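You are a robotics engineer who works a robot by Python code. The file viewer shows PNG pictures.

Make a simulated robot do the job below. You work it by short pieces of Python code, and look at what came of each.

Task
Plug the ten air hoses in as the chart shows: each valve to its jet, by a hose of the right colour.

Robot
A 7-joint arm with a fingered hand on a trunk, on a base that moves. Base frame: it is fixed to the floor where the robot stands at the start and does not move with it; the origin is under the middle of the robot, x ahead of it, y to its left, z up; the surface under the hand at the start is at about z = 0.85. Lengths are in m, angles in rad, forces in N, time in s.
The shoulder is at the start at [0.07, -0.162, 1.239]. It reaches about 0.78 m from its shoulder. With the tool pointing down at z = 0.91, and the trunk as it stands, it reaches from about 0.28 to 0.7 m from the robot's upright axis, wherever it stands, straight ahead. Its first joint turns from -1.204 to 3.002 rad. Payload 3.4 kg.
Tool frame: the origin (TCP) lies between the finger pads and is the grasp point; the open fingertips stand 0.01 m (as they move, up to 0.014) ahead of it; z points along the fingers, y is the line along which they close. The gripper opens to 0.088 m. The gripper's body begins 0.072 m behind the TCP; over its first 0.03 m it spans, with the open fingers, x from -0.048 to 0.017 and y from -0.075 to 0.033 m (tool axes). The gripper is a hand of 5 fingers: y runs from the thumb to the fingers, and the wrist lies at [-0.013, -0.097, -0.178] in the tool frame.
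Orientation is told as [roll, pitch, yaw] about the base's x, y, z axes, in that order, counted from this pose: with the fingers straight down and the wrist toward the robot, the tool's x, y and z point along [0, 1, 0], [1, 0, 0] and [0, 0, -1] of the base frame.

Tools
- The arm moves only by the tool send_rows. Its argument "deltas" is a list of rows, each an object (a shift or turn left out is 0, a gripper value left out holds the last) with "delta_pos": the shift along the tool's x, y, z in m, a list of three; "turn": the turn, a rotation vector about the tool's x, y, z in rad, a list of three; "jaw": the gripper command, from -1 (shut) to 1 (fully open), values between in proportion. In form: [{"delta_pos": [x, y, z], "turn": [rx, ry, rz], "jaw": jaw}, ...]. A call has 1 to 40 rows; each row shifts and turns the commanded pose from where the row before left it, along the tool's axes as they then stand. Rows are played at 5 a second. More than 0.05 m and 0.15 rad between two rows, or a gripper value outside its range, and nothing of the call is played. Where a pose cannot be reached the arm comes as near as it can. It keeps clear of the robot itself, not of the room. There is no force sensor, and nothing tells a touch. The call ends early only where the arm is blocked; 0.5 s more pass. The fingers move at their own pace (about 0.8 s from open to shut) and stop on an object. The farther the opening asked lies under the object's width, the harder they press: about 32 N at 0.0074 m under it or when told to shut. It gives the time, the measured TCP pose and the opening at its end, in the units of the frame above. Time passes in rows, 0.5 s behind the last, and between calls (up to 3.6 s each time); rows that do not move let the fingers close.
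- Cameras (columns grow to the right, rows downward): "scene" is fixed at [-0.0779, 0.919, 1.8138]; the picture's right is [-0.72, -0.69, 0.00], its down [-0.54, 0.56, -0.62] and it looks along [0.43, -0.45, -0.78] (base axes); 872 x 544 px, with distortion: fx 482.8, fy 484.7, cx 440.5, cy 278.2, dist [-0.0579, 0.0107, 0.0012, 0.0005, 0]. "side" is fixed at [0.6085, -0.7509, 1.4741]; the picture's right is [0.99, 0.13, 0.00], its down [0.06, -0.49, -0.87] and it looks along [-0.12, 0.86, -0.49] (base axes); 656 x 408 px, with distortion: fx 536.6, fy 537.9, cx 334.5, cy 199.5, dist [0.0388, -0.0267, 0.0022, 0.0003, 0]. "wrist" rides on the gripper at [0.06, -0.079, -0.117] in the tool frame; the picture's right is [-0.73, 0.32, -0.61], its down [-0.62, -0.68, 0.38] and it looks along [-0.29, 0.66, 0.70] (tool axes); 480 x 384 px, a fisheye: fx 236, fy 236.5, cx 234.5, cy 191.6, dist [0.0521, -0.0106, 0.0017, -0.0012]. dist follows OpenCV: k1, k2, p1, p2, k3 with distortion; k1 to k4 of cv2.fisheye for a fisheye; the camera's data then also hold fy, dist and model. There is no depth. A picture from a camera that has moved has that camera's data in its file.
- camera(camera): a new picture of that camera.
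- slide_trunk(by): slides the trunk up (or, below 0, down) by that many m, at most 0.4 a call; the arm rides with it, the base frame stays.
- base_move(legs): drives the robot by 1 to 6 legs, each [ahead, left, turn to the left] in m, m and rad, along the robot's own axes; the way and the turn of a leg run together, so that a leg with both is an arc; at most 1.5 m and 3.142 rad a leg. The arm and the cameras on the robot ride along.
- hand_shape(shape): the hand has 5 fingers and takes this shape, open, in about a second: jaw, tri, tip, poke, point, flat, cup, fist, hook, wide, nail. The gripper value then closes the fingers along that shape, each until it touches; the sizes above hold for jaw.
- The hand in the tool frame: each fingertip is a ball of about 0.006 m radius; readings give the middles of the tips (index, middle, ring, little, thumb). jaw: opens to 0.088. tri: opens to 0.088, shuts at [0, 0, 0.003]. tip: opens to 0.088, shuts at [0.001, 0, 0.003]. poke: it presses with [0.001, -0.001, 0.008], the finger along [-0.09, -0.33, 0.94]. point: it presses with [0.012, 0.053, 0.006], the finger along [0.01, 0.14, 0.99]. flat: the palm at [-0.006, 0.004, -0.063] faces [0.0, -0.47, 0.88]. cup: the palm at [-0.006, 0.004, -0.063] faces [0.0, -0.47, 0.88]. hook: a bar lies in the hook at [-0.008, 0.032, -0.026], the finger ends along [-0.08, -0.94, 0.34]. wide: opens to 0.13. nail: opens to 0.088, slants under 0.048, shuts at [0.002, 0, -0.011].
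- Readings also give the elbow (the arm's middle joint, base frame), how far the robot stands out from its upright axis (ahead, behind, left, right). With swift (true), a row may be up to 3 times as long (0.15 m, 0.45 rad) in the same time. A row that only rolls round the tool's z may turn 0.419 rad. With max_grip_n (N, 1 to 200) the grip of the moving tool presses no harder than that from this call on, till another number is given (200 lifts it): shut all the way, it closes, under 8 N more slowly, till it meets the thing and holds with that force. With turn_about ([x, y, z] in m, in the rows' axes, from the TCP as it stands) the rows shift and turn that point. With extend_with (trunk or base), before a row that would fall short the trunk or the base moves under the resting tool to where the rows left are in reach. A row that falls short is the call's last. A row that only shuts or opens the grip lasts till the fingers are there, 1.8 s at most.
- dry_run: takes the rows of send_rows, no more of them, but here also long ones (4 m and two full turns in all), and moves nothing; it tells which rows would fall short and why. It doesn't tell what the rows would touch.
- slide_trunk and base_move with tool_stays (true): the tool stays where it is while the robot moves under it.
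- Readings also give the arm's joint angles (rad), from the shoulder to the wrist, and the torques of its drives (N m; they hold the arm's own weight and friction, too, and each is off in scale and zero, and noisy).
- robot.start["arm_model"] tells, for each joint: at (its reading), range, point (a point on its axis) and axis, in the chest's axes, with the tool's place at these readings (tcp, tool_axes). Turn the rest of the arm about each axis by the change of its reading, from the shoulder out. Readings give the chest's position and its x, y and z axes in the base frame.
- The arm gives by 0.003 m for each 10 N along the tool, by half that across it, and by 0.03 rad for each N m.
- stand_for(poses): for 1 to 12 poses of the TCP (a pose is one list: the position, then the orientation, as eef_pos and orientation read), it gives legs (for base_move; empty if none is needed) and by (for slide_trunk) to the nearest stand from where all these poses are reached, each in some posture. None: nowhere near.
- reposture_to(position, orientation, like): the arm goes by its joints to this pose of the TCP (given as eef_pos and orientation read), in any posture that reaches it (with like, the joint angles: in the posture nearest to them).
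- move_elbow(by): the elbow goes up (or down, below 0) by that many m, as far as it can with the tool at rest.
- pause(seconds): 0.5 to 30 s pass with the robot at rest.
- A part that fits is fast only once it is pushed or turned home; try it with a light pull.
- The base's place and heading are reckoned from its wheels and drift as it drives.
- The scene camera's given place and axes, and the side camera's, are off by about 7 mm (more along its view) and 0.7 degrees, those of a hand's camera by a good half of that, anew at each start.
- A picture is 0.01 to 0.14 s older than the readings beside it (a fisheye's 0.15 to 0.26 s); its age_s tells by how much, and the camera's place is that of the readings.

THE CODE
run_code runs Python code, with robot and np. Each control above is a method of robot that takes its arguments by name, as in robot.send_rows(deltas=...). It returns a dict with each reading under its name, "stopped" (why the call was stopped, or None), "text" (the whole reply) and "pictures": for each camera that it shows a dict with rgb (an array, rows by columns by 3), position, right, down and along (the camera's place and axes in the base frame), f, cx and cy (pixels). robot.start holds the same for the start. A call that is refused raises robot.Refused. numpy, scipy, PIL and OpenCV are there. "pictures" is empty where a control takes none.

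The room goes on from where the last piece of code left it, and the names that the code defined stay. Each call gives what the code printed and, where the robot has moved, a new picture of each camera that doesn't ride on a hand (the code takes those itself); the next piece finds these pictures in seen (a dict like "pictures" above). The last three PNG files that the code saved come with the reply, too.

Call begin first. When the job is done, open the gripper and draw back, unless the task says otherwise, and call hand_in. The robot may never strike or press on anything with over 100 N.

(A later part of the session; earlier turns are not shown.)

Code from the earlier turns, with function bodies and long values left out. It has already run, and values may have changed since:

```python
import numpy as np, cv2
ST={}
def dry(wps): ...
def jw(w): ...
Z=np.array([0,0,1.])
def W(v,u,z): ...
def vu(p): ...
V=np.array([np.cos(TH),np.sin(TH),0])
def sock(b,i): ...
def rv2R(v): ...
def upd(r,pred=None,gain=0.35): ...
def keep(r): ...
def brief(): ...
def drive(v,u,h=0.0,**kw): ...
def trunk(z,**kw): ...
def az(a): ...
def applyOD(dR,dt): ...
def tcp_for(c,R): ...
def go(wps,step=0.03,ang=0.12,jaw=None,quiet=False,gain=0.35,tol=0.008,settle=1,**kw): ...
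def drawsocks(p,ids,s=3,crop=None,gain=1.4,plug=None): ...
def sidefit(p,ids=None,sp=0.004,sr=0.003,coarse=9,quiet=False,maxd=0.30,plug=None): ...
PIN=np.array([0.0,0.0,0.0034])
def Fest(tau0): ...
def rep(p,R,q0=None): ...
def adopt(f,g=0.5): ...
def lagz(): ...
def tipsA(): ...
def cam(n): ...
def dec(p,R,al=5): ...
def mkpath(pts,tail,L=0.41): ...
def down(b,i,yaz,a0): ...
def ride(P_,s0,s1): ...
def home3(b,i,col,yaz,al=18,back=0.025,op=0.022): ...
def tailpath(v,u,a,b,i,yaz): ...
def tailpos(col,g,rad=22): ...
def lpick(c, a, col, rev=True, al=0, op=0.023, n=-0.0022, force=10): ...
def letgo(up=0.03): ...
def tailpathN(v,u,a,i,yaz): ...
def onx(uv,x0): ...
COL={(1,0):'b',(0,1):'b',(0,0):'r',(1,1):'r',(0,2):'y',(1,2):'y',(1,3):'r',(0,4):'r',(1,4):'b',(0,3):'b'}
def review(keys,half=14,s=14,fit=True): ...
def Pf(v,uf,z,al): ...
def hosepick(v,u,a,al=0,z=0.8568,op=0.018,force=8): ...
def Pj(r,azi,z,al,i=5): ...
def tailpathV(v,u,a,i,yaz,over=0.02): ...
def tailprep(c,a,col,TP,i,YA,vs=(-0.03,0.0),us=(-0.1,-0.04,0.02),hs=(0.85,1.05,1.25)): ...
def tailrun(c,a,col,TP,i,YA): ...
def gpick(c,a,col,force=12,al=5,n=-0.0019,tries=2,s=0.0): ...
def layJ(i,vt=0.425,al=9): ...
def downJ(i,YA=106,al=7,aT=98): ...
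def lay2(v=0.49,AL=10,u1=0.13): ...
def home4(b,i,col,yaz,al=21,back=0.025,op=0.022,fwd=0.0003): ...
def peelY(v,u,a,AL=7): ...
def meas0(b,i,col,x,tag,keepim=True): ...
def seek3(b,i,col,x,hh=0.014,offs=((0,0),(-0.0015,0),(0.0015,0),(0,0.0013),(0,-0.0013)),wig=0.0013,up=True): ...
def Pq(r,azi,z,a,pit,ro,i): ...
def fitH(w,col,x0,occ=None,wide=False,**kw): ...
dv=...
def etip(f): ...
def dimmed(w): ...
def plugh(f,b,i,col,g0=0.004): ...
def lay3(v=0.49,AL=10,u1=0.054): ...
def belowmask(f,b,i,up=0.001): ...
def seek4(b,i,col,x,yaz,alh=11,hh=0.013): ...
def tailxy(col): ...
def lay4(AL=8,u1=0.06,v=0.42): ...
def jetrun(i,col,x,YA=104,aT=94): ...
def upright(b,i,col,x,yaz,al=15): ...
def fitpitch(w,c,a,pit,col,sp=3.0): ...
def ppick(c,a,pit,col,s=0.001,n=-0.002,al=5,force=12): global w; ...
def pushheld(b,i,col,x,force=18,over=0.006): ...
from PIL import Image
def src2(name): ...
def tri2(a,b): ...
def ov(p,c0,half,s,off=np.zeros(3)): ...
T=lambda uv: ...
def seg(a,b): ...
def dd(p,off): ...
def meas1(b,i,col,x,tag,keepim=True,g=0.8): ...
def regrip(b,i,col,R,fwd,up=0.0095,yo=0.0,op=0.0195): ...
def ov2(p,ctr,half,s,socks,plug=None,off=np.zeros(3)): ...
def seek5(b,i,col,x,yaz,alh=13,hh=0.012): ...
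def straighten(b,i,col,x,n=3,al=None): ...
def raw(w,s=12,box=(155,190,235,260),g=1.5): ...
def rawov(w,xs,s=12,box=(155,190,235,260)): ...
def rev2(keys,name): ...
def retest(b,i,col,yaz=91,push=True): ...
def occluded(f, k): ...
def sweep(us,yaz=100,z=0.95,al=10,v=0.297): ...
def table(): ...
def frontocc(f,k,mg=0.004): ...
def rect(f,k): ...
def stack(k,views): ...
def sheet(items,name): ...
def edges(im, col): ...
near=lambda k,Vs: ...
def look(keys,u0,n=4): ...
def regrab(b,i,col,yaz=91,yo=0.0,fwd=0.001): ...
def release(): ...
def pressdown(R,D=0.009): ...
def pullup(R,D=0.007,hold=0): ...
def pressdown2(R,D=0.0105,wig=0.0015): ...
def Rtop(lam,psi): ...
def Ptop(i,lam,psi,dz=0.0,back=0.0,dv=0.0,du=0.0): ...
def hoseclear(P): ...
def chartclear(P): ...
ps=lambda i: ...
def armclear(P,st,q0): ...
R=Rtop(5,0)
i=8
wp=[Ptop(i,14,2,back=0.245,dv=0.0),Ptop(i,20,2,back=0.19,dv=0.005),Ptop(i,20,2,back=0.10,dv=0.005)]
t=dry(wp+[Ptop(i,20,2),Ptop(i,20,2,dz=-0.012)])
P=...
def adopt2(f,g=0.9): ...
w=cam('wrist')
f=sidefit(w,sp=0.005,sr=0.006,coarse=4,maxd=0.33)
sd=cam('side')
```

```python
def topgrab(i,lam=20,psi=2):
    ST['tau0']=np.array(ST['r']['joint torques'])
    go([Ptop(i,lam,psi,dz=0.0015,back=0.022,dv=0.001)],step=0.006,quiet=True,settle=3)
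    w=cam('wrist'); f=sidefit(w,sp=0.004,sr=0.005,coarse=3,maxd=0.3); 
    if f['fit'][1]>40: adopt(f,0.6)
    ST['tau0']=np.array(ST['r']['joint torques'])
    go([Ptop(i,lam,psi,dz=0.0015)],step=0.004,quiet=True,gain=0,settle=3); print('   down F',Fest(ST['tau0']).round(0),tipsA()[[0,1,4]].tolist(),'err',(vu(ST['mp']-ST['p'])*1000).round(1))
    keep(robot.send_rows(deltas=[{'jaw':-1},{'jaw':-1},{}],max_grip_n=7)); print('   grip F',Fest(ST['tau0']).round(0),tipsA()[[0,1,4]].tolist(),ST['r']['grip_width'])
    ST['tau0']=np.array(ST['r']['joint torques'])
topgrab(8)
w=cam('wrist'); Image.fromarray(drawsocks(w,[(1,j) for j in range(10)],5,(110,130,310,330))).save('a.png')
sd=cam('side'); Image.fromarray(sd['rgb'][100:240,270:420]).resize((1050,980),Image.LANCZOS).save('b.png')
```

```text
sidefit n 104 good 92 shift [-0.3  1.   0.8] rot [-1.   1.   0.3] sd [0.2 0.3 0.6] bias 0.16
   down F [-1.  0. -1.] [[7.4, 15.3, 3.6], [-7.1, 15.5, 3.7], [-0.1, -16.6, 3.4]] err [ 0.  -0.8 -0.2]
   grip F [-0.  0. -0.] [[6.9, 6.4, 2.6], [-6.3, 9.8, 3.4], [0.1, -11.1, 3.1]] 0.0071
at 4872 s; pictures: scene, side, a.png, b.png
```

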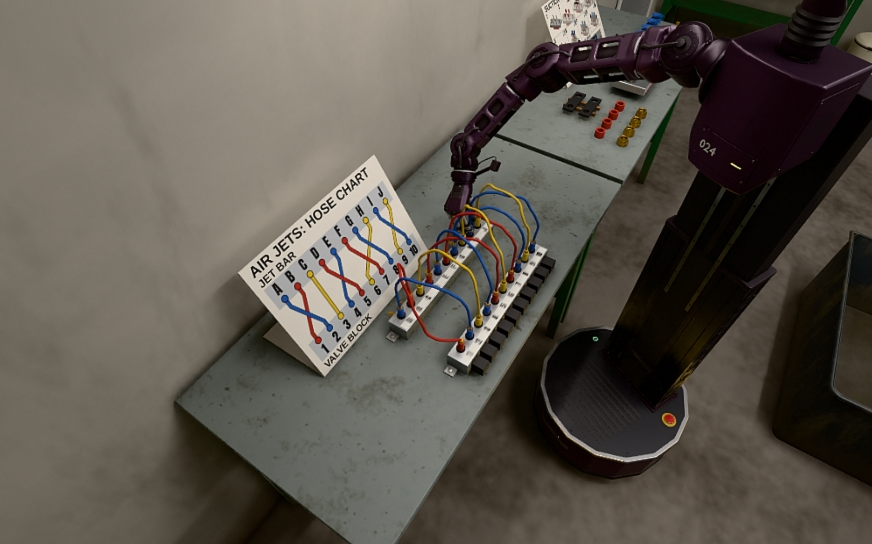

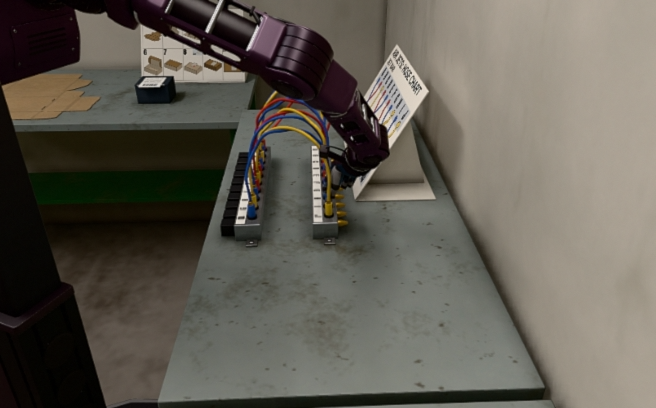

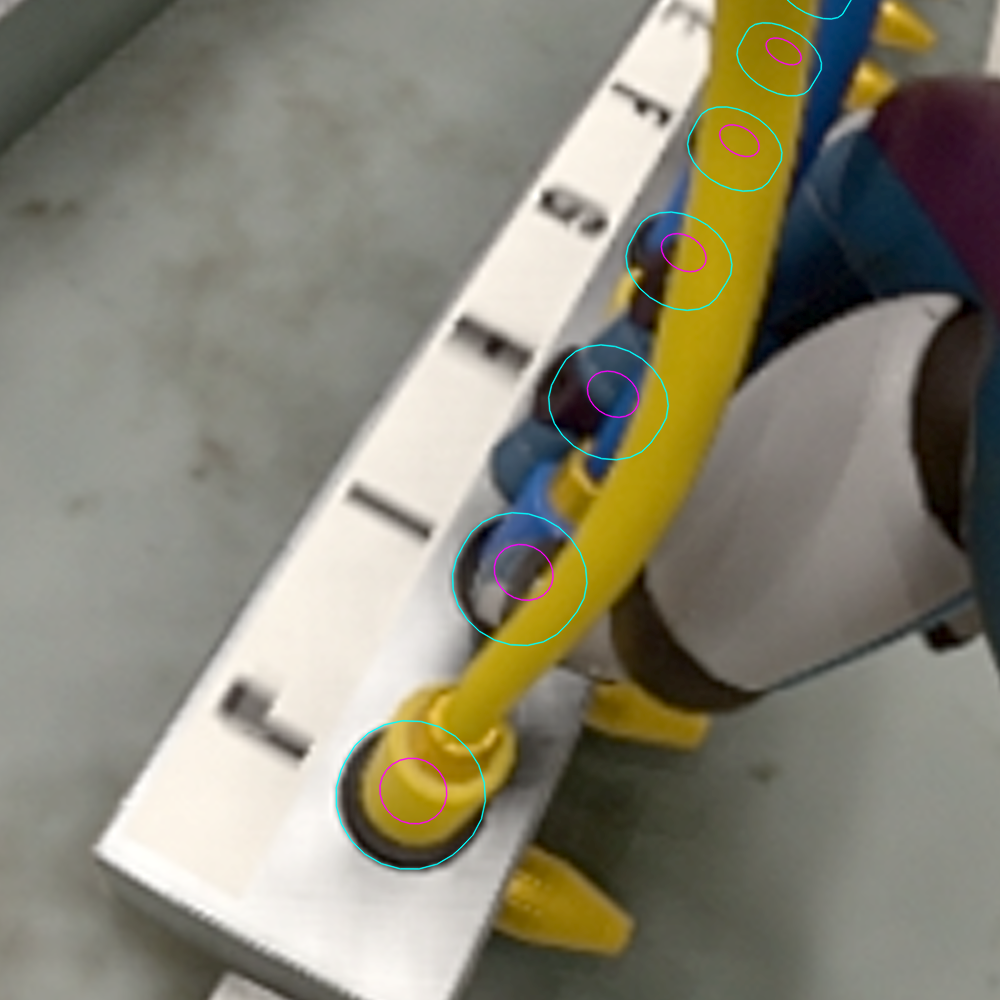

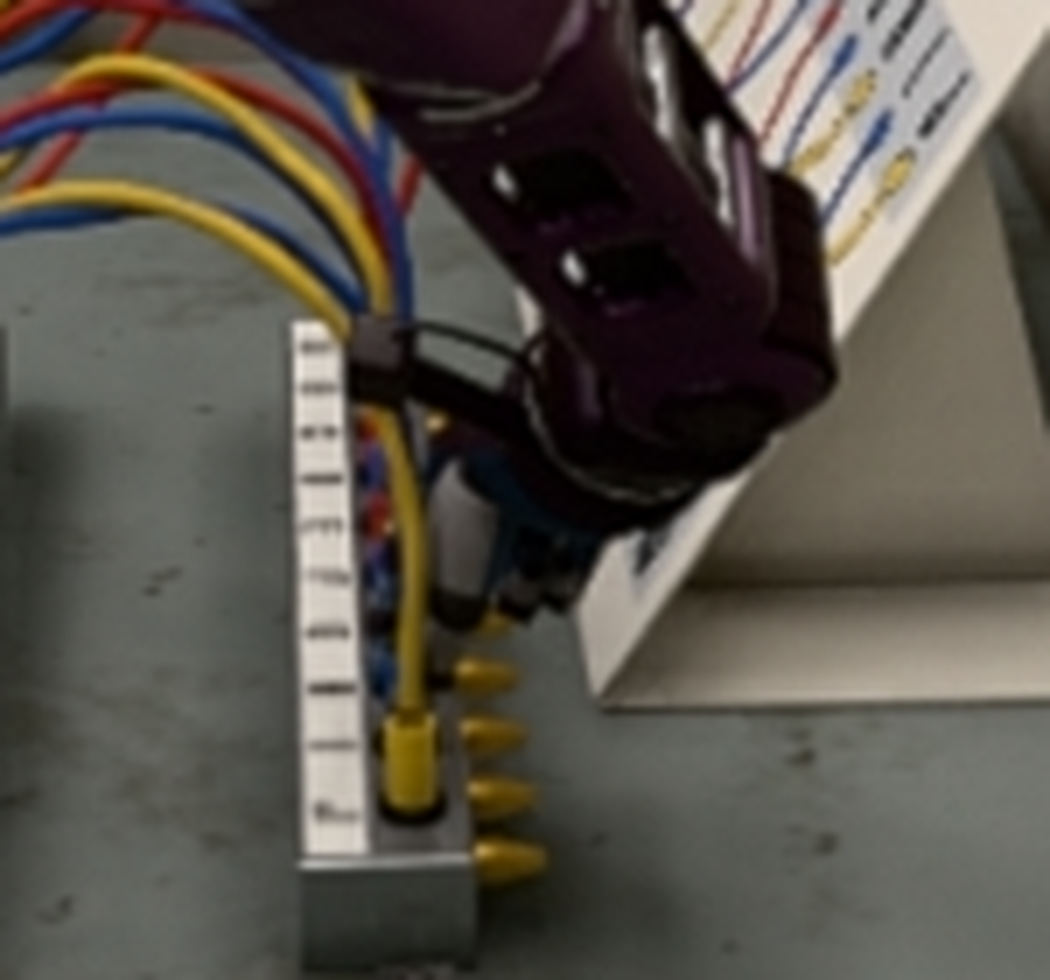

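```python
def toppress(dv=0.0,Fmax=13,Dmax=0.011):
    R=ST['R']; p0=ST['p']+dv*V; D=0.004
    go([(p0,R),(p0-D*Z,R)],step=0.002,quiet=True,gain=0,max_grip_n=18,settle=3)
    for k in range(5):
        F=Fest(ST['tau0']); print('   D %.1f F'%(D*1000),F.round(0),'lag %.1f'%(lagz()*1000),tipsA()[[0,1,4]].tolist())
        if F[2]<-Fmax or D>=Dmax or ST['r']['grip_width']<0.002: break
        D+=0.002 if F[2]>-9 else 0.0012; go([(p0-D*Z,R)],step=0.002,quiet=True,gain=0,settle=3)
    pd=p0-D*Z; go([(pd+0.0013*az(t),R) for t in (0,0,90,90,180,180,270,270)]+[(pd,R)],step=0.004,quiet=True,gain=0,settle=3)
    print('   wig F',Fest(ST['tau0']).round(0),'lag %.1f'%(lagz()*1000),tipsA()[[0,1,4]].tolist(),'pinch above socket %.1f'%(((ST['mp']+ST['mR']@PIN)[2]-0.8947)*1000))
def toprelease(i,lam=20,psi=2):
    go([(ST['p']+0.4*max(lagz(),0)*Z,ST['R'])],step=0.003,quiet=True,gain=0,settle=0)
    keep(robot.send_rows(deltas=[{'jaw':jw(0.014)},{'jaw':jw(0.0185)},{}],max_grip_n=12))
    go([Ptop(i,lam,psi,dz=0.002,dv=0.001),Ptop(i,lam,psi,dz=0.002,back=0.03,dv=0.002),Ptop(i,lam,psi,back=0.09,dv=0.005)],step=0.008,quiet=True,settle=2)
toppress(0.0012)
w=cam('wrist'); Image.fromarray(drawsocks(w,[(1,j) for j in range(10)],5,(110,130,310,330))).save('a.png')
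toprelease(8); print(brief())
```

```text
D 4.0 F [-1.  1. -5.] lag 3.0 [[7.9, 4.8, 3.0], [-5.2, 11.1, 3.9], [2.0, -9.3, 2.6]]
   D 6.0 F [-1.  1. -7.] lag 4.6 [[6.4, 5.2, 2.6], [-4.7, 10.0, 3.7], [0.7, -9.9, 1.8]]
   D 8.0 F [  2.   1. -12.] lag 6.9 [[6.6, 3.9, 2.0], [-7.2, 9.5, 3.2], [0.7, -9.9, 1.8]]
   D 9.2 F [  2.   2. -14.] lag 7.7 [[7.9, 3.8, 3.5], [-7.2, 9.5, 3.2], [1.8, -9.8, 1.4]]
   wig F [  3.   2. -13.] lag 5.6 [[7.5, 5.5, 3.6], [-6.9, 11.3, 3.4], [1.8, -9.8, 1.4]] pinch above socket 12.9
t4884 vuz[0.5386, 0.1549, 0.9978] w0.0191 q[0.8, 1.29, -1.42, 1.14, -0.57, 0.83, 1.96] elb[0.46, -0.09, 1.31] base[-0.013, -0.032, 1.113] cz1.386
at 4884 s; pictures: scene, side, a.png
```

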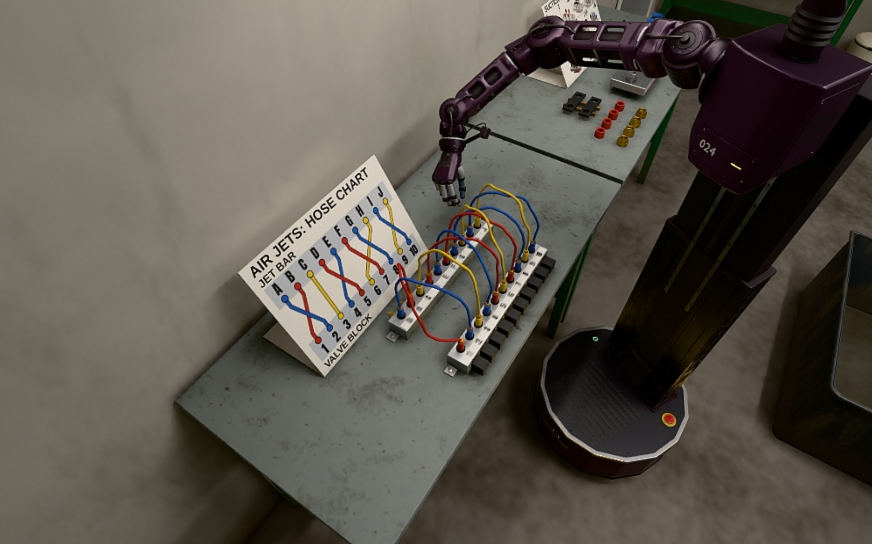

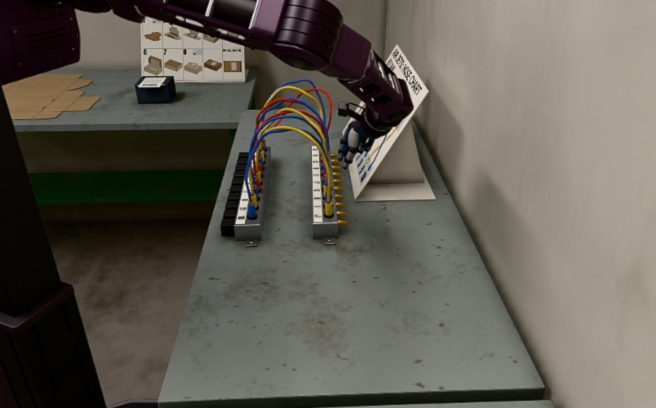

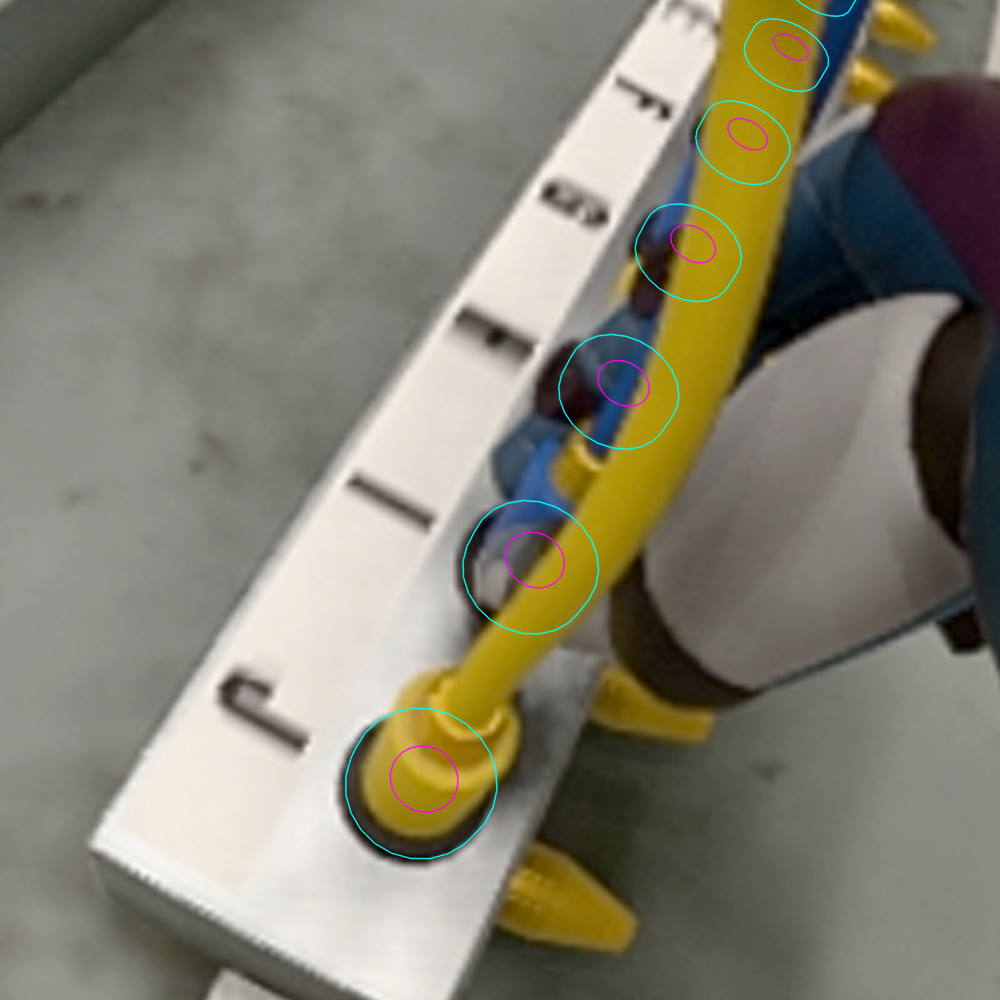

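```python
def topgrab(i,lam=20,psi=2,dv=0.002):
    go([Ptop(i,lam,psi,back=0.05,dv=0.003+dv)],step=0.008,quiet=True,settle=3)
    f=sidefit(cam('wrist'),sp=0.005,sr=0.006,coarse=4,maxd=0.33,quiet=True); assert f['fit'][1]>50 and np.linalg.norm(f['dx'][:3])<0.004; adopt(f,0.7)
    ST['tau0']=np.array(ST['r']['joint torques'])
    go([Ptop(i,lam,psi,dz=0.0015,back=0.022,dv=0.001+dv)],step=0.006,quiet=True,settle=3)
    f=sidefit(cam('wrist'),sp=0.004,sr=0.005,coarse=3,maxd=0.3,quiet=True)
    if f['fit'][1]>40: adopt(f,0.6)
    F=Fest(ST['tau0']); assert np.linalg.norm(F)<5,F
    ST['tau0']=np.array(ST['r']['joint torques'])
    go([Ptop(i,lam,psi,dz=0.0015,dv=dv)],step=0.004,quiet=True,gain=0,settle=3); F=Fest(ST['tau0']); print('   down F',F.round(0),tipsA()[[0,1,4]].tolist(),'err',(vu(ST['mp']-ST['p'])*1000).round(1)); assert np.linalg.norm(F)<5
    keep(robot.send_rows(deltas=[{'jaw':-1},{'jaw':-1},{}],max_grip_n=7)); T=tipsA(); print('   grip F',Fest(ST['tau0']).round(0),T[[0,1,4]].tolist(),ST['r']['grip_width'])
    ST['tau0']=np.array(ST['r']['joint torques']); return float(np.clip((T[1][1]-T[0][1])*0.0004,-0.002,0.002))
go([Ptop(7,20,2,back=0.09,dv=0.006)],step=0.012,quiet=True)
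dv=topgrab(7); toppress(dv); toprelease(7)
go([Ptop(7,20,2,back=0.16,dv=0.003),Ptop(7,15,2,back=0.245)],step=0.015,ang=0.08,quiet=True,settle=1)
drive(-0.012,0.135,1.11)
f=sidefit(cam('wrist'),sp=0.01,sr=0.01,coarse=10,maxd=0.45); assert f['fit'][1]>60; adopt2(f)
i=4; wp=[Ptop(i,15,2,back=0.245),Ptop(i,20,2,back=0.17,dv=0.004),Ptop(i,20,2,back=0.10,dv=0.005)]
t=dry(wp+[Ptop(i,20,2),Ptop(i,20,2,dz=-0.012),Ptop(i,20,2,back=0.09),Ptop(3,20,2,back=0.09),Ptop(3,20,2,dz=-0.012)]); print(t.split('fingertips')[0])
if t.startswith('every'):
    go(wp,step=0.012,ang=0.08,quiet=True,settle=3); w=cam('wrist'); f=sidefit(w,sp=0.006,sr=0.008,coarse=6,maxd=0.36); adopt2(f,0.8)
    Image.fromarray(drawsocks(f,[(b,j) for b in (0,1) for j in range(10)],3)).save('a.png'); print(brief())
    sd=cam('side'); Image.fromarray(sd['rgb'][20:220,240:460]).resize((1100,1000),Image.LANCZOS).save('b.png')
```

```text
<string>:8: RuntimeWarning: invalid value encountered in sqrt
Traceback (most recent call last):
  File "code602", line 14, in <module>
    dv=topgrab(7); toppress(dv); toprelease(7)
  File "code602", line 6, in topgrab
    f=sidefit(cam('wrist'),sp=0.004,sr=0.005,coarse=3,maxd=0.3,quiet=True)
ValueError: Residuals are not finite in the initial point.
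at 4890 s; pictures: scene, side
```

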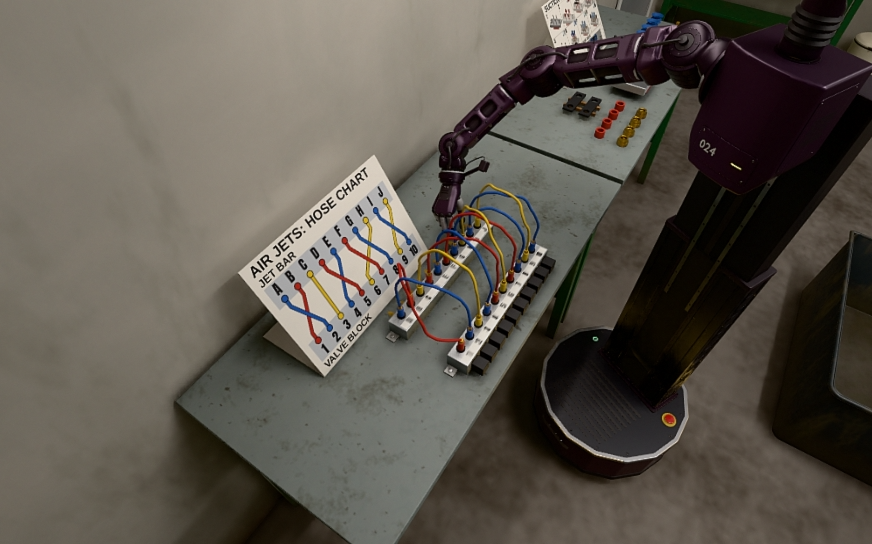

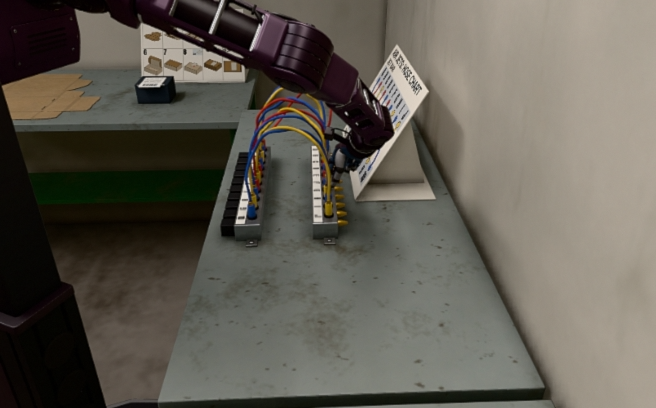

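```python
def tfit(**kw):
    w=cam('wrist'); ids=[k for k in COL if np.linalg.norm((sock(*k)-w['position'])[:2])>0.025]
    return sidefit(w,ids=ids,**kw)
def topgrab(i,lam=20,psi=2,dv=0.002,first=True):
    if first:
        go([Ptop(i,lam,psi,back=0.05,dv=0.003+dv)],step=0.008,quiet=True,settle=3)
        f=tfit(sp=0.005,sr=0.006,coarse=4,maxd=0.33,quiet=True); assert f['fit'][1]>50 and np.linalg.norm(f['dx'][:3])<0.004; adopt(f,0.7)
    ST['tau0']=np.array(ST['r']['joint torques'])
    go([Ptop(i,lam,psi,dz=0.0015,back=0.022,dv=0.001+dv)],step=0.006,quiet=True,settle=3)
    f=tfit(sp=0.004,sr=0.005,coarse=3,maxd=0.3,quiet=True)
    if f['fit'][1]>40: adopt(f,0.6)
    F=Fest(ST['tau0']); assert np.linalg.norm(F)<5,F
    ST['tau0']=np.array(ST['r']['joint torques'])
    go([Ptop(i,lam,psi,dz=0.0015,dv=dv)],step=0.004,quiet=True,gain=0,settle=3); F=Fest(ST['tau0']); print('   down F',F.round(0),tipsA()[[0,1,4]].tolist(),'err',(vu(ST['mp']-ST['p'])*1000).round(1)); assert np.linalg.norm(F)<5
    keep(robot.send_rows(deltas=[{'jaw':-1},{'jaw':-1},{}],max_grip_n=7)); T=tipsA(); print('   grip F',Fest(ST['tau0']).round(0),T[[0,1,4]].tolist(),ST['r']['grip_width'])
    ST['tau0']=np.array(ST['r']['joint torques']); return float(np.clip((T[1][1]-T[0][1])*0.0004,-0.002,0.002))
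dv=topgrab(7,first=False); toppress(dv); toprelease(7)
go([Ptop(7,20,2,back=0.16,dv=0.003),Ptop(7,15,2,back=0.245)],step=0.015,ang=0.08,quiet=True,settle=1)
drive(-0.012,0.135,1.11)
f=tfit(sp=0.01,sr=0.01,coarse=10,maxd=0.45); assert f['fit'][1]>60; adopt2(f)
i=4; wp=[Ptop(i,15,2,back=0.245),Ptop(i,20,2,back=0.17,dv=0.004),Ptop(i,20,2,back=0.10,dv=0.005)]
t=dry(wp+[Ptop(i,20,2),Ptop(i,20,2,dz=-0.012),Ptop(i,20,2,back=0.09),Ptop(3,20,2,back=0.09),Ptop(3,20,2,dz=-0.012)]); print(t.split('fingertips')[0])
if t.startswith('every'):
    go(wp,step=0.012,ang=0.08,quiet=True,settle=3); f=tfit(sp=0.006,sr=0.008,coarse=6,maxd=0.36); adopt2(f,0.8)
    Image.fromarray(drawsocks(f,[(b,j) for b in (0,1) for j in range(10)],3)).save('a.png'); print(brief())
    sd=cam('side'); Image.fromarray(sd['rgb'][20:220,240:460]).resize((1100,1000),Image.LANCZOS).save('b.png')
```

```text
down F [-0.  0. -0.] [[7.3, 15.7, 3.9], [-6.4, 15.3, 2.9], [-0.1, -16.6, 0.9]] err [ 2.4  1.4 -0.7]
   grip F [-1.  1.  0.] [[7.4, 10.1, 4.6], [-8.4, 3.2, 2.0], [0.5, -11.6, 1.6]] 0.0073
   D 4.0 F [-3. -0. -5.] lag 2.4 [[2.6, 9.0, 3.5], [-8.1, -3.3, 0.2], [-2.5, -8.9, 1.3]]
   D 6.0 F [-4.  0. -8.] lag 4.2 [[2.6, 9.0, 3.5], [-8.1, -3.3, 0.2], [-2.5, -8.9, 1.3]]
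   D 8.0 F [ -5.  -1. -11.] lag 4.9 [[2.6, 9.0, 3.5], [-8.1, -3.3, 0.2], [-3.5, -9.0, 2.1]]
   wig F [ -9. -10.  -4.] lag 2.3 [[7.6, 2.3, 2.1], [-6.8, 3.1, 3.0], [-1.5, 0.1, -0.8]] pinch above socket 10.8
drive t4909 vuz[0.573, 0.362, 1.1499] w0.0181 q[1.22, 1.4, -1.38, 1.31, -0.97, 1.03, 2.43] elb[0.47, 0.06, 1.36] base[-0.008, 0.138, 1.109] cz1.386 
sidefit n 166 good 152 shift [ 2.3 -2.5  0.5] rot [-3.1  2.6 -2.7] sd [1.8 2.  1.3] bias 0.1
every row is in reach

sidefit n 158 good 140 shift [-0.3  2.6  0.3] rot [-4.4  0.8  0.9] sd [0.5 0.6 0.7] bias 0.12
t4914 vuz[0.544, 0.3078, 1.006] w0.0181 q[0.84, 1.34, -1.47, 1.19, -0.56, 0.82, 1.96] elb[0.46, 0.06, 1.32] base[-0.007, 0.139, 1.107] cz1.386
at 4914 s; pictures: scene, side, a.png, b.png
```

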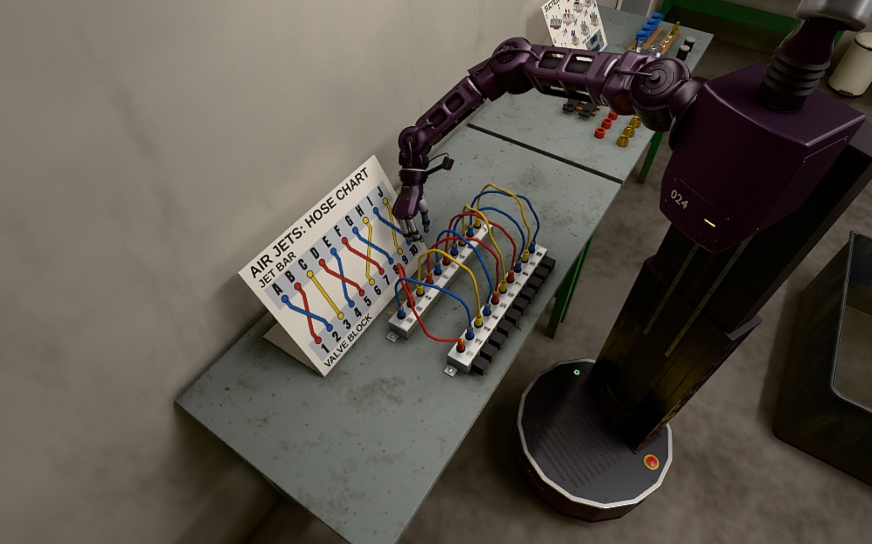

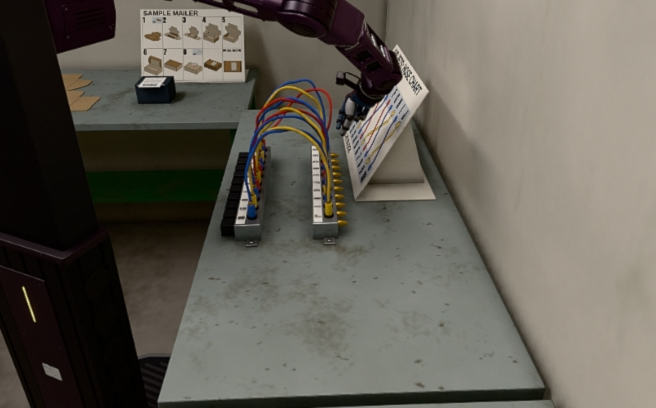

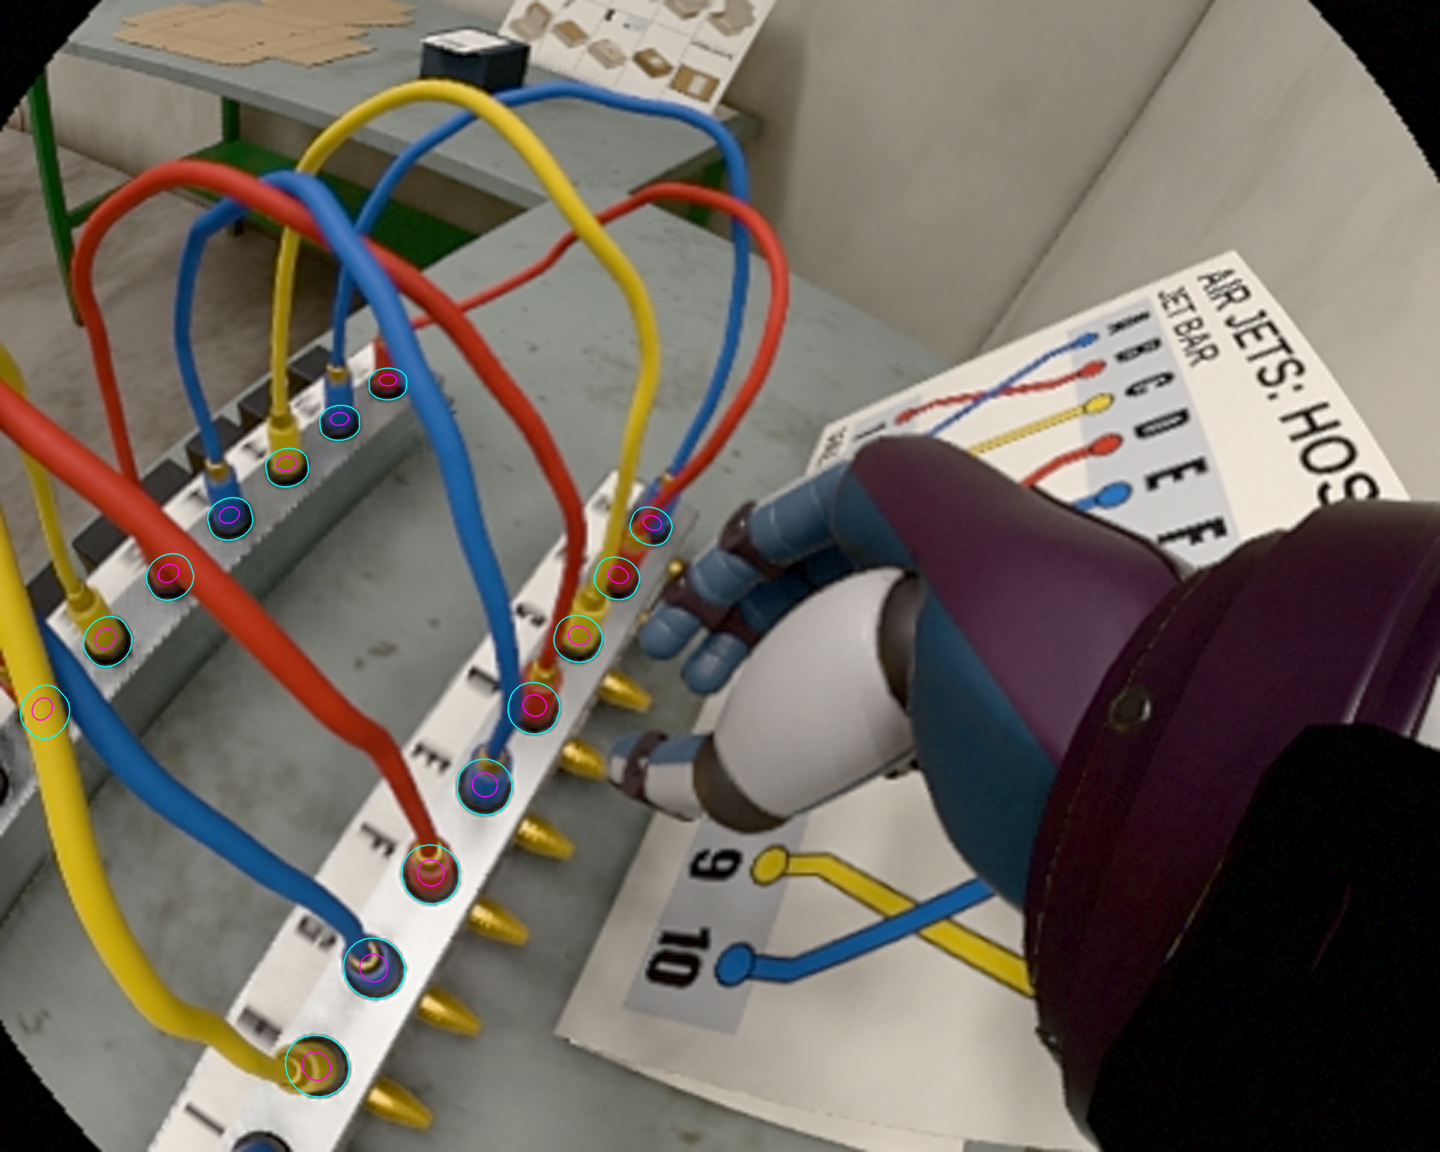

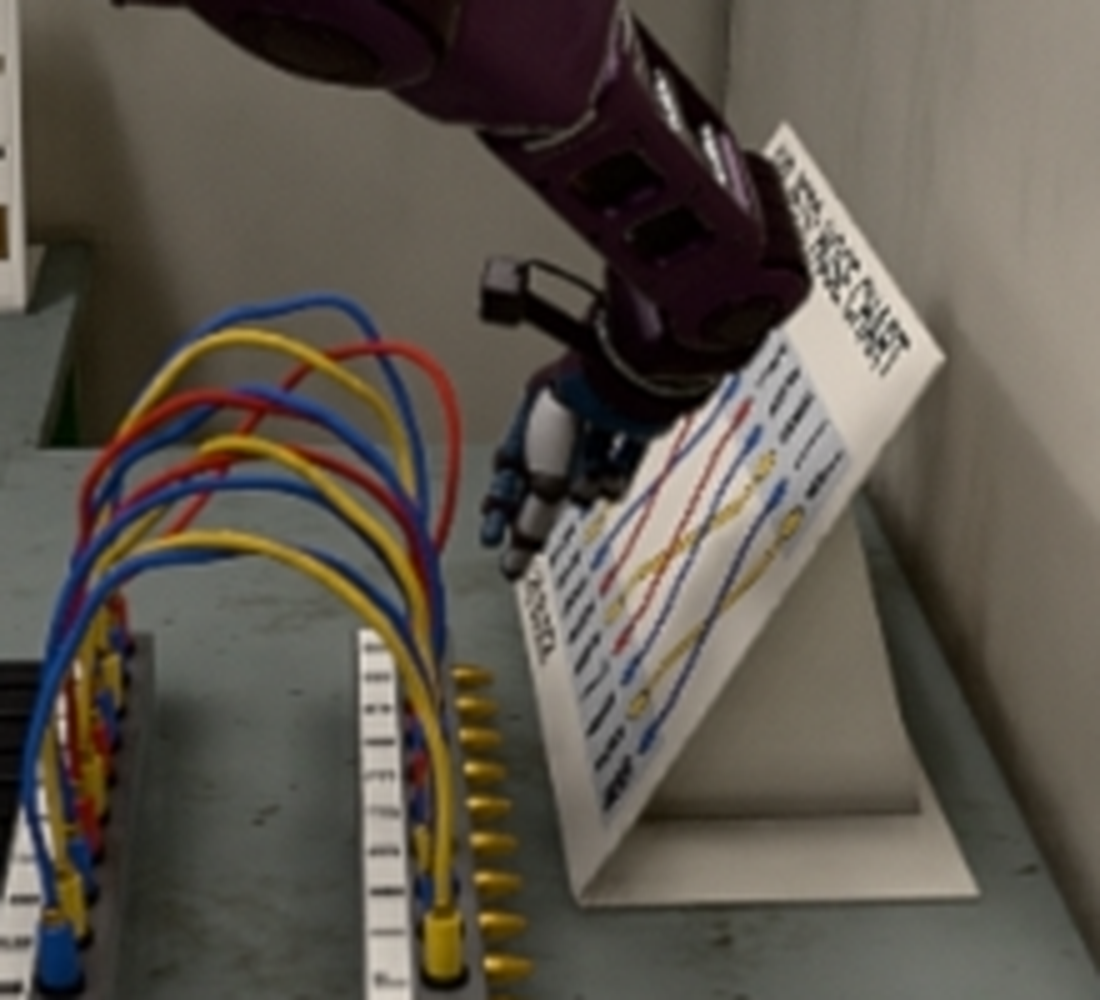

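```python
def topgrab(i,lam=20,psi=2,dv=0.0014,first=True):
    if first:
        go([Ptop(i,lam,psi,back=0.05,dv=0.003+dv)],step=0.008,quiet=True,settle=3)
        f=tfit(sp=0.005,sr=0.006,coarse=4,maxd=0.33,quiet=True); assert f['fit'][1]>50 and np.linalg.norm(f['dx'][:3])<0.004; adopt(f,0.7)
    ST['tau0']=np.array(ST['r']['joint torques'])
    go([Ptop(i,lam,psi,dz=0.0015,back=0.022,dv=0.001+dv)],step=0.006,quiet=True,settle=3)
    f=tfit(sp=0.004,sr=0.005,coarse=3,maxd=0.3,quiet=True)
    if f['fit'][1]>40: adopt(f,0.6)
    F=Fest(ST['tau0']); assert np.linalg.norm(F)<5,F
    ST['tau0']=np.array(ST['r']['joint torques'])
    go([Ptop(i,lam,psi,dz=0.0015,dv=dv)],step=0.004,quiet=True,gain=0,settle=3); F=Fest(ST['tau0']); er=ST['mp']-ST['p']; print('   down F',F.round(0),'err',(vu(er)*1000).round(1)); assert np.linalg.norm(F)<5
    if np.linalg.norm(er[:2])>0.0015: go([(ST['p']-0.6*er*[1,1,0],ST['R'])],step=0.003,quiet=True,gain=0,settle=3)
    for k in range(4):
        keep(robot.send_rows(deltas=[{'jaw':-1},{'jaw':-1},{}],max_grip_n=5)); T=tipsA(); df=T[1][1]-T[0][1]; print('   grip F',Fest(ST['tau0']).round(0),T[[0,1,4]].tolist(),ST['r']['grip_width'])
        if abs(df)<2.6 and T[0][1]+T[1][1]-2*T[4][1]>34:
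            ST['tau0']=np.array(ST['r']['joint torques']); return df*0.0003
        keep(robot.send_rows(deltas=[{'jaw':jw(0.017)},{}],max_grip_n=12))
        go([(ST['p']+np.clip(df*0.00042,-0.003,0.003)*V,ST['R'])],step=0.003,quiet=True,gain=0,settle=3)
    return None
def toppress(dv=0.0,Fmax=12.5,Dmax=0.011):
    R=ST['R']; p0=ST['p']+dv*V; D=0.004
    go([(p0,R),(p0-D*Z,R)],step=0.002,quiet=True,gain=0,max_grip_n=17,settle=3)
    for k in range(5):
        F=Fest(ST['tau0']); T=tipsA(); print('   D %.1f F'%(D*1000),F.round(0),'lag %.1f'%(lagz()*1000),T[[0,1,4]].tolist())
        if abs(T[1][1]-T[0][1])>8.5: print('   off centre'); return False
        if F[2]<-Fmax or D>=Dmax: break
        D+=0.002 if F[2]>-9 else 0.0012; go([(p0-D*Z,R)],step=0.002,quiet=True,gain=0,settle=3)
    pd=p0-D*Z; go([(pd+0.0012*az(t),R) for t in (0,0,90,90,180,180,270,270)]+[(pd,R)],step=0.004,quiet=True,gain=0,settle=3)
    print('   wig F',Fest(ST['tau0']).round(0),'lag %.1f'%(lagz()*1000),tipsA()[[0,1,4]].tolist(),'pinch above socket %.1f'%(((ST['mp']+ST['mR']@PIN)[2]-0.8947)*1000)); return True
dv=topgrab(4)
sd=cam('side'); Image.fromarray(sd['rgb'][20:220,240:460]).resize((1100,1000),Image.LANCZOS).save('b.png')
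w=cam('wrist'); Image.fromarray(w['rgb']).resize((960,768),Image.LANCZOS).save('a.png')
if dv is not None: toppress(dv)
toprelease(4); print(brief())
```

```text
down F [-1.  1. -1.] err [-0.7  1.2 -0.1]
   grip F [-1.  1. -2.] [[7.7, 8.9, 2.5], [-6.9, 8.8, 3.0], [0.4, -13.4, 3.3]] 0.0076
   D 4.0 F [-3. -1. -3.] lag 1.3 [[9.6, 8.3, 3.2], [-8.1, 6.1, 3.2], [1.1, -10.7, 2.0]]
   D 6.0 F [-3.  1. -6.] lag 3.0 [[9.6, 8.3, 3.2], [-8.1, 6.1, 3.2], [1.1, -10.7, 2.0]]
   D 8.0 F [-2.  1. -8.] lag 4.9 [[9.9, 8.6, 2.8], [-8.1, 6.1, 3.2], [1.1, -10.7, 2.0]]
   D 10.0 F [  0.   1. -12.] lag 6.8 [[9.3, 7.4, 3.0], [-8.0, 6.2, 3.4], [1.1, -10.7, 2.0]]
   D 11.2 F [ -1.   1. -12.] lag 8.7 [[10.5, 6.0, 3.3], [-8.0, 6.2, 3.4], [0.9, -11.4, 2.6]]
   wig F [-5. -7. -1.] lag 1.0 [[7.2, 5.0, 1.8], [-8.0, 6.2, 3.4], [-5.2, -0.7, -2.5]] pinch above socket 6.3
t4935 vuz[0.5399, 0.309, 0.9989] w0.0197 q[0.8, 1.32, -1.45, 1.18, -0.54, 0.81, 1.94] elb[0.46, 0.07, 1.32] base[-0.008, 0.139, 1.107] cz1.386
at 4935 s; pictures: scene, side, b.png, a.png
```

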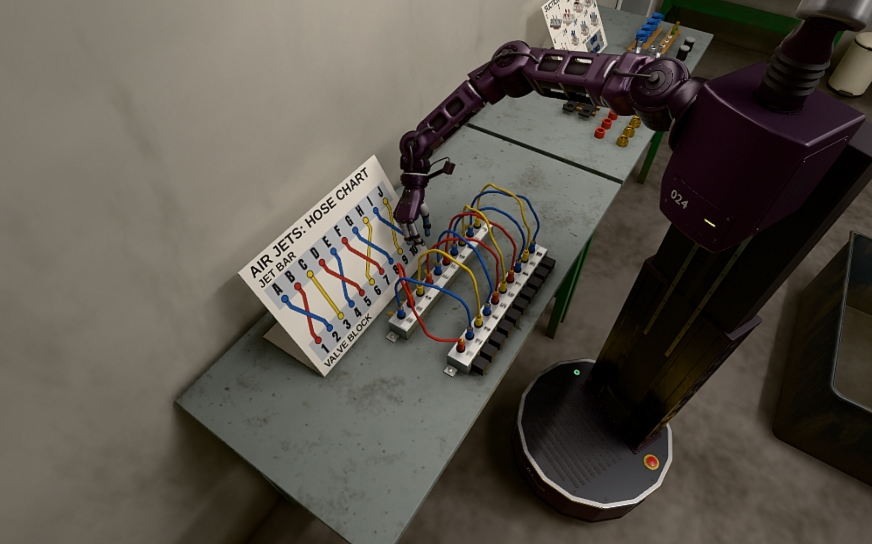

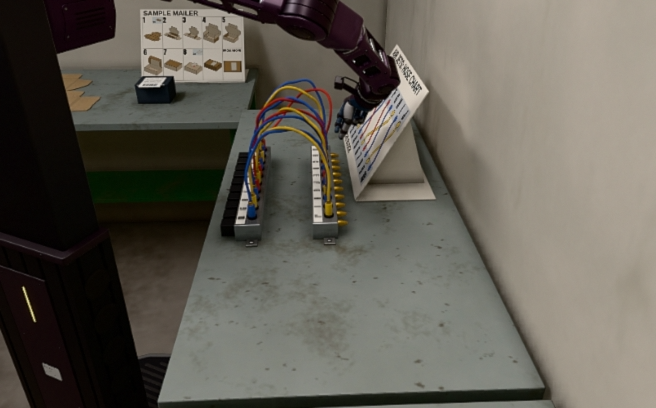

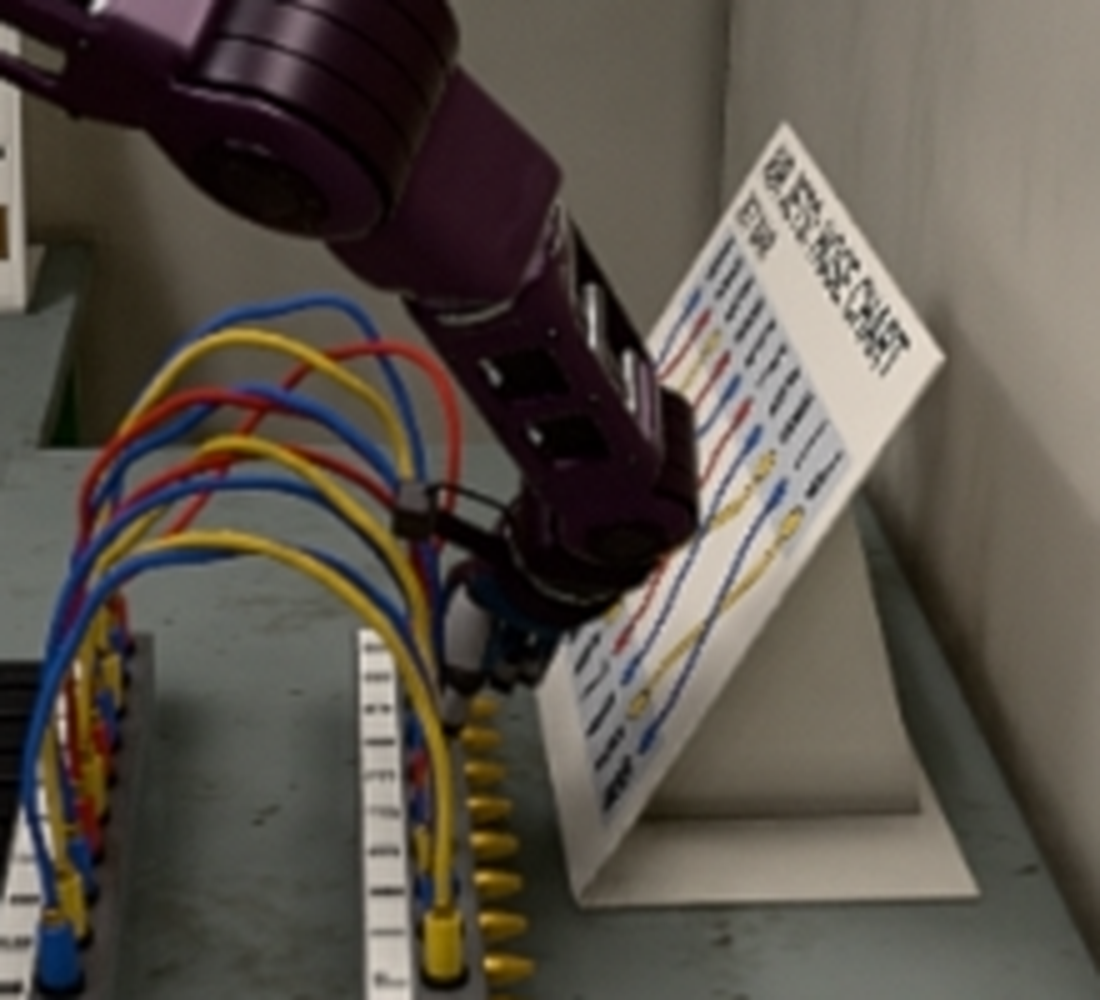

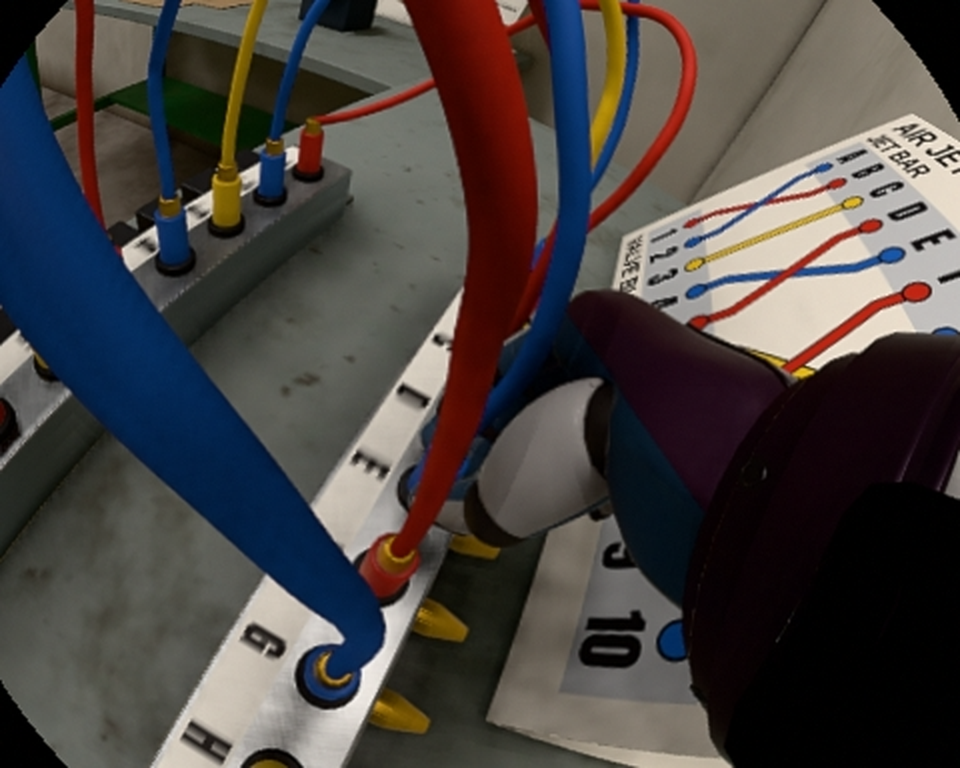

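```python
def topgrab(i,lam=20,psi=2,dv=0.0004,first=True,want=3.0):
    if first:
        go([Ptop(i,lam,psi,back=0.05,dv=0.004+dv)],step=0.008,quiet=True,settle=3)
        f=tfit(sp=0.005,sr=0.006,coarse=4,maxd=0.33,quiet=True); assert f['fit'][1]>50 and np.linalg.norm(f['dx'][:3])<0.004; adopt(f,0.7)
    ST['tau0']=np.array(ST['r']['joint torques'])
    go([Ptop(i,lam,psi,dz=0.002,back=0.022,dv=0.001+dv)],step=0.006,quiet=True,settle=3)
    f=tfit(sp=0.004,sr=0.005,coarse=3,maxd=0.3,quiet=True)
    if f['fit'][1]>40: adopt(f,0.6)
    F=Fest(ST['tau0']); assert np.linalg.norm(F)<5,F
    ST['tau0']=np.array(ST['r']['joint torques'])
    go([Ptop(i,lam,psi,dz=0.002,dv=dv)],step=0.004,quiet=True,gain=0,settle=3); F=Fest(ST['tau0']); er=ST['mp']-ST['p']; print('   down F',F.round(0),'err',(vu(er)*1000).round(1)); assert np.linalg.norm(F)<5
    if np.linalg.norm(er[:2])>0.0015: go([(ST['p']-0.6*er*[1,1,0],ST['R'])],step=0.003,quiet=True,gain=0,settle=3)
    for k in range(4):
        keep(robot.send_rows(deltas=[{'jaw':-1},{'jaw':-1},{}],max_grip_n=5)); T=tipsA(); df=T[1][1]-T[0][1]-want; print('   grip F',Fest(ST['tau0']).round(0),T[[0,1,4]].tolist(),ST['r']['grip_width'])
        if abs(df)<2.3 and T[0][1]+T[1][1]-2*T[4][1]>34:
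            ST['tau0']=np.array(ST['r']['joint torques']); return df*0.0003
        keep(robot.send_rows(deltas=[{'jaw':jw(0.017)},{}],max_grip_n=12))
        go([(ST['p']+np.clip(df*0.00042,-0.003,0.003)*V,ST['R'])],step=0.003,quiet=True,gain=0,settle=3)
    return None
def toppress(dv=0.0,Fmax=12.5,Dmax=0.0105):
    R=ST['R']; p0=ST['p']+dv*V; D=0.004
    go([(p0,R),(p0-D*Z,R)],step=0.002,quiet=True,gain=0,max_grip_n=18,settle=3)
    for k in range(5):
        F=Fest(ST['tau0']); T=tipsA(); print('   D %.1f F'%(D*1000),F.round(0),'lag %.1f'%(lagz()*1000),T[[0,1,4]].tolist())
        if abs(T[1][1]-T[0][1]-2)>8.5: print('   off centre'); return False
        if F[2]<-Fmax or D>=Dmax: break
        D+=0.002 if F[2]>-9 else 0.0012; go([(p0-D*Z,R)],step=0.002,quiet=True,gain=0,settle=3)
    pd=p0-D*Z; go([(pd+r_*az(t),R) for r_,t in ((0.0013,90),(0.0013,90),(0.001,180),(0.001,180),(0.0013,270),(0.0013,270),(0.0005,0),(0.0013,90))]+[(pd,R)],step=0.004,quiet=True,gain=0,settle=3)
    print('   wig F',Fest(ST['tau0']).round(0),'lag %.1f'%(lagz()*1000),tipsA()[[0,1,4]].tolist(),'pinch above socket %.1f'%(((ST['mp']+ST['mR']@PIN)[2]-0.8947)*1000)); return True
go([Ptop(3,20,2,back=0.09,dv=0.006)],step=0.012,quiet=True)
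dv=topgrab(3)
w=cam('wrist'); Image.fromarray(w['rgb']).resize((960,768),Image.LANCZOS).save('a.png')
if dv is not None: toppress(dv)
toprelease(3); print(brief())
```

```text
down F [-0. -0.  1.] err [-1.3 -0.4 -0.9]
   grip F [-0. -1.  1.] [[7.2, 9.3, 2.9], [-6.4, 10.1, 3.2], [0.0, -12.3, 1.7]] 0.0094
   D 4.0 F [-2.  0. -6.] lag 1.9 [[9.7, 8.1, 3.3], [-5.5, 9.4, 3.3], [1.4, -11.2, 1.8]]
   D 6.0 F [  1.   1. -10.] lag 2.4 [[9.7, 8.1, 3.3], [-6.8, 9.0, 3.3], [1.4, -11.2, 1.8]]
   D 7.2 F [-5. -1. -9.] lag 2.3 [[8.7, 10.1, 4.1], [-5.8, 7.4, 3.0], [4.2, -10.1, 1.5]]
   D 8.4 F [ -0.   1. -12.] lag 3.8 [[5.5, 9.4, 4.1], [-8.6, 7.2, 2.8], [1.7, -10.4, 1.2]]
   D 9.6 F [-1.  1. -9.] lag 2.0 [[10.2, 7.3, 2.6], [-9.4, 6.9, 2.0], [-2.1, -9.9, 0.7]]
   wig F [ -6.  -0. -10.] lag 3.0 [[9.0, 8.3, 3.5], [-7.2, 6.6, 2.5], [-0.2, -10.1, 1.2]] pinch above socket 9.2
t4958 vuz[0.5396, 0.3469, 0.9973] w0.0178 q[0.93, 1.24, -1.54, 1.13, -0.58, 0.8, 2.01] elb[0.47, 0.09, 1.31] base[-0.007, 0.139, 1.107] cz1.382
at 4958 s; pictures: scene, side, a.png
```

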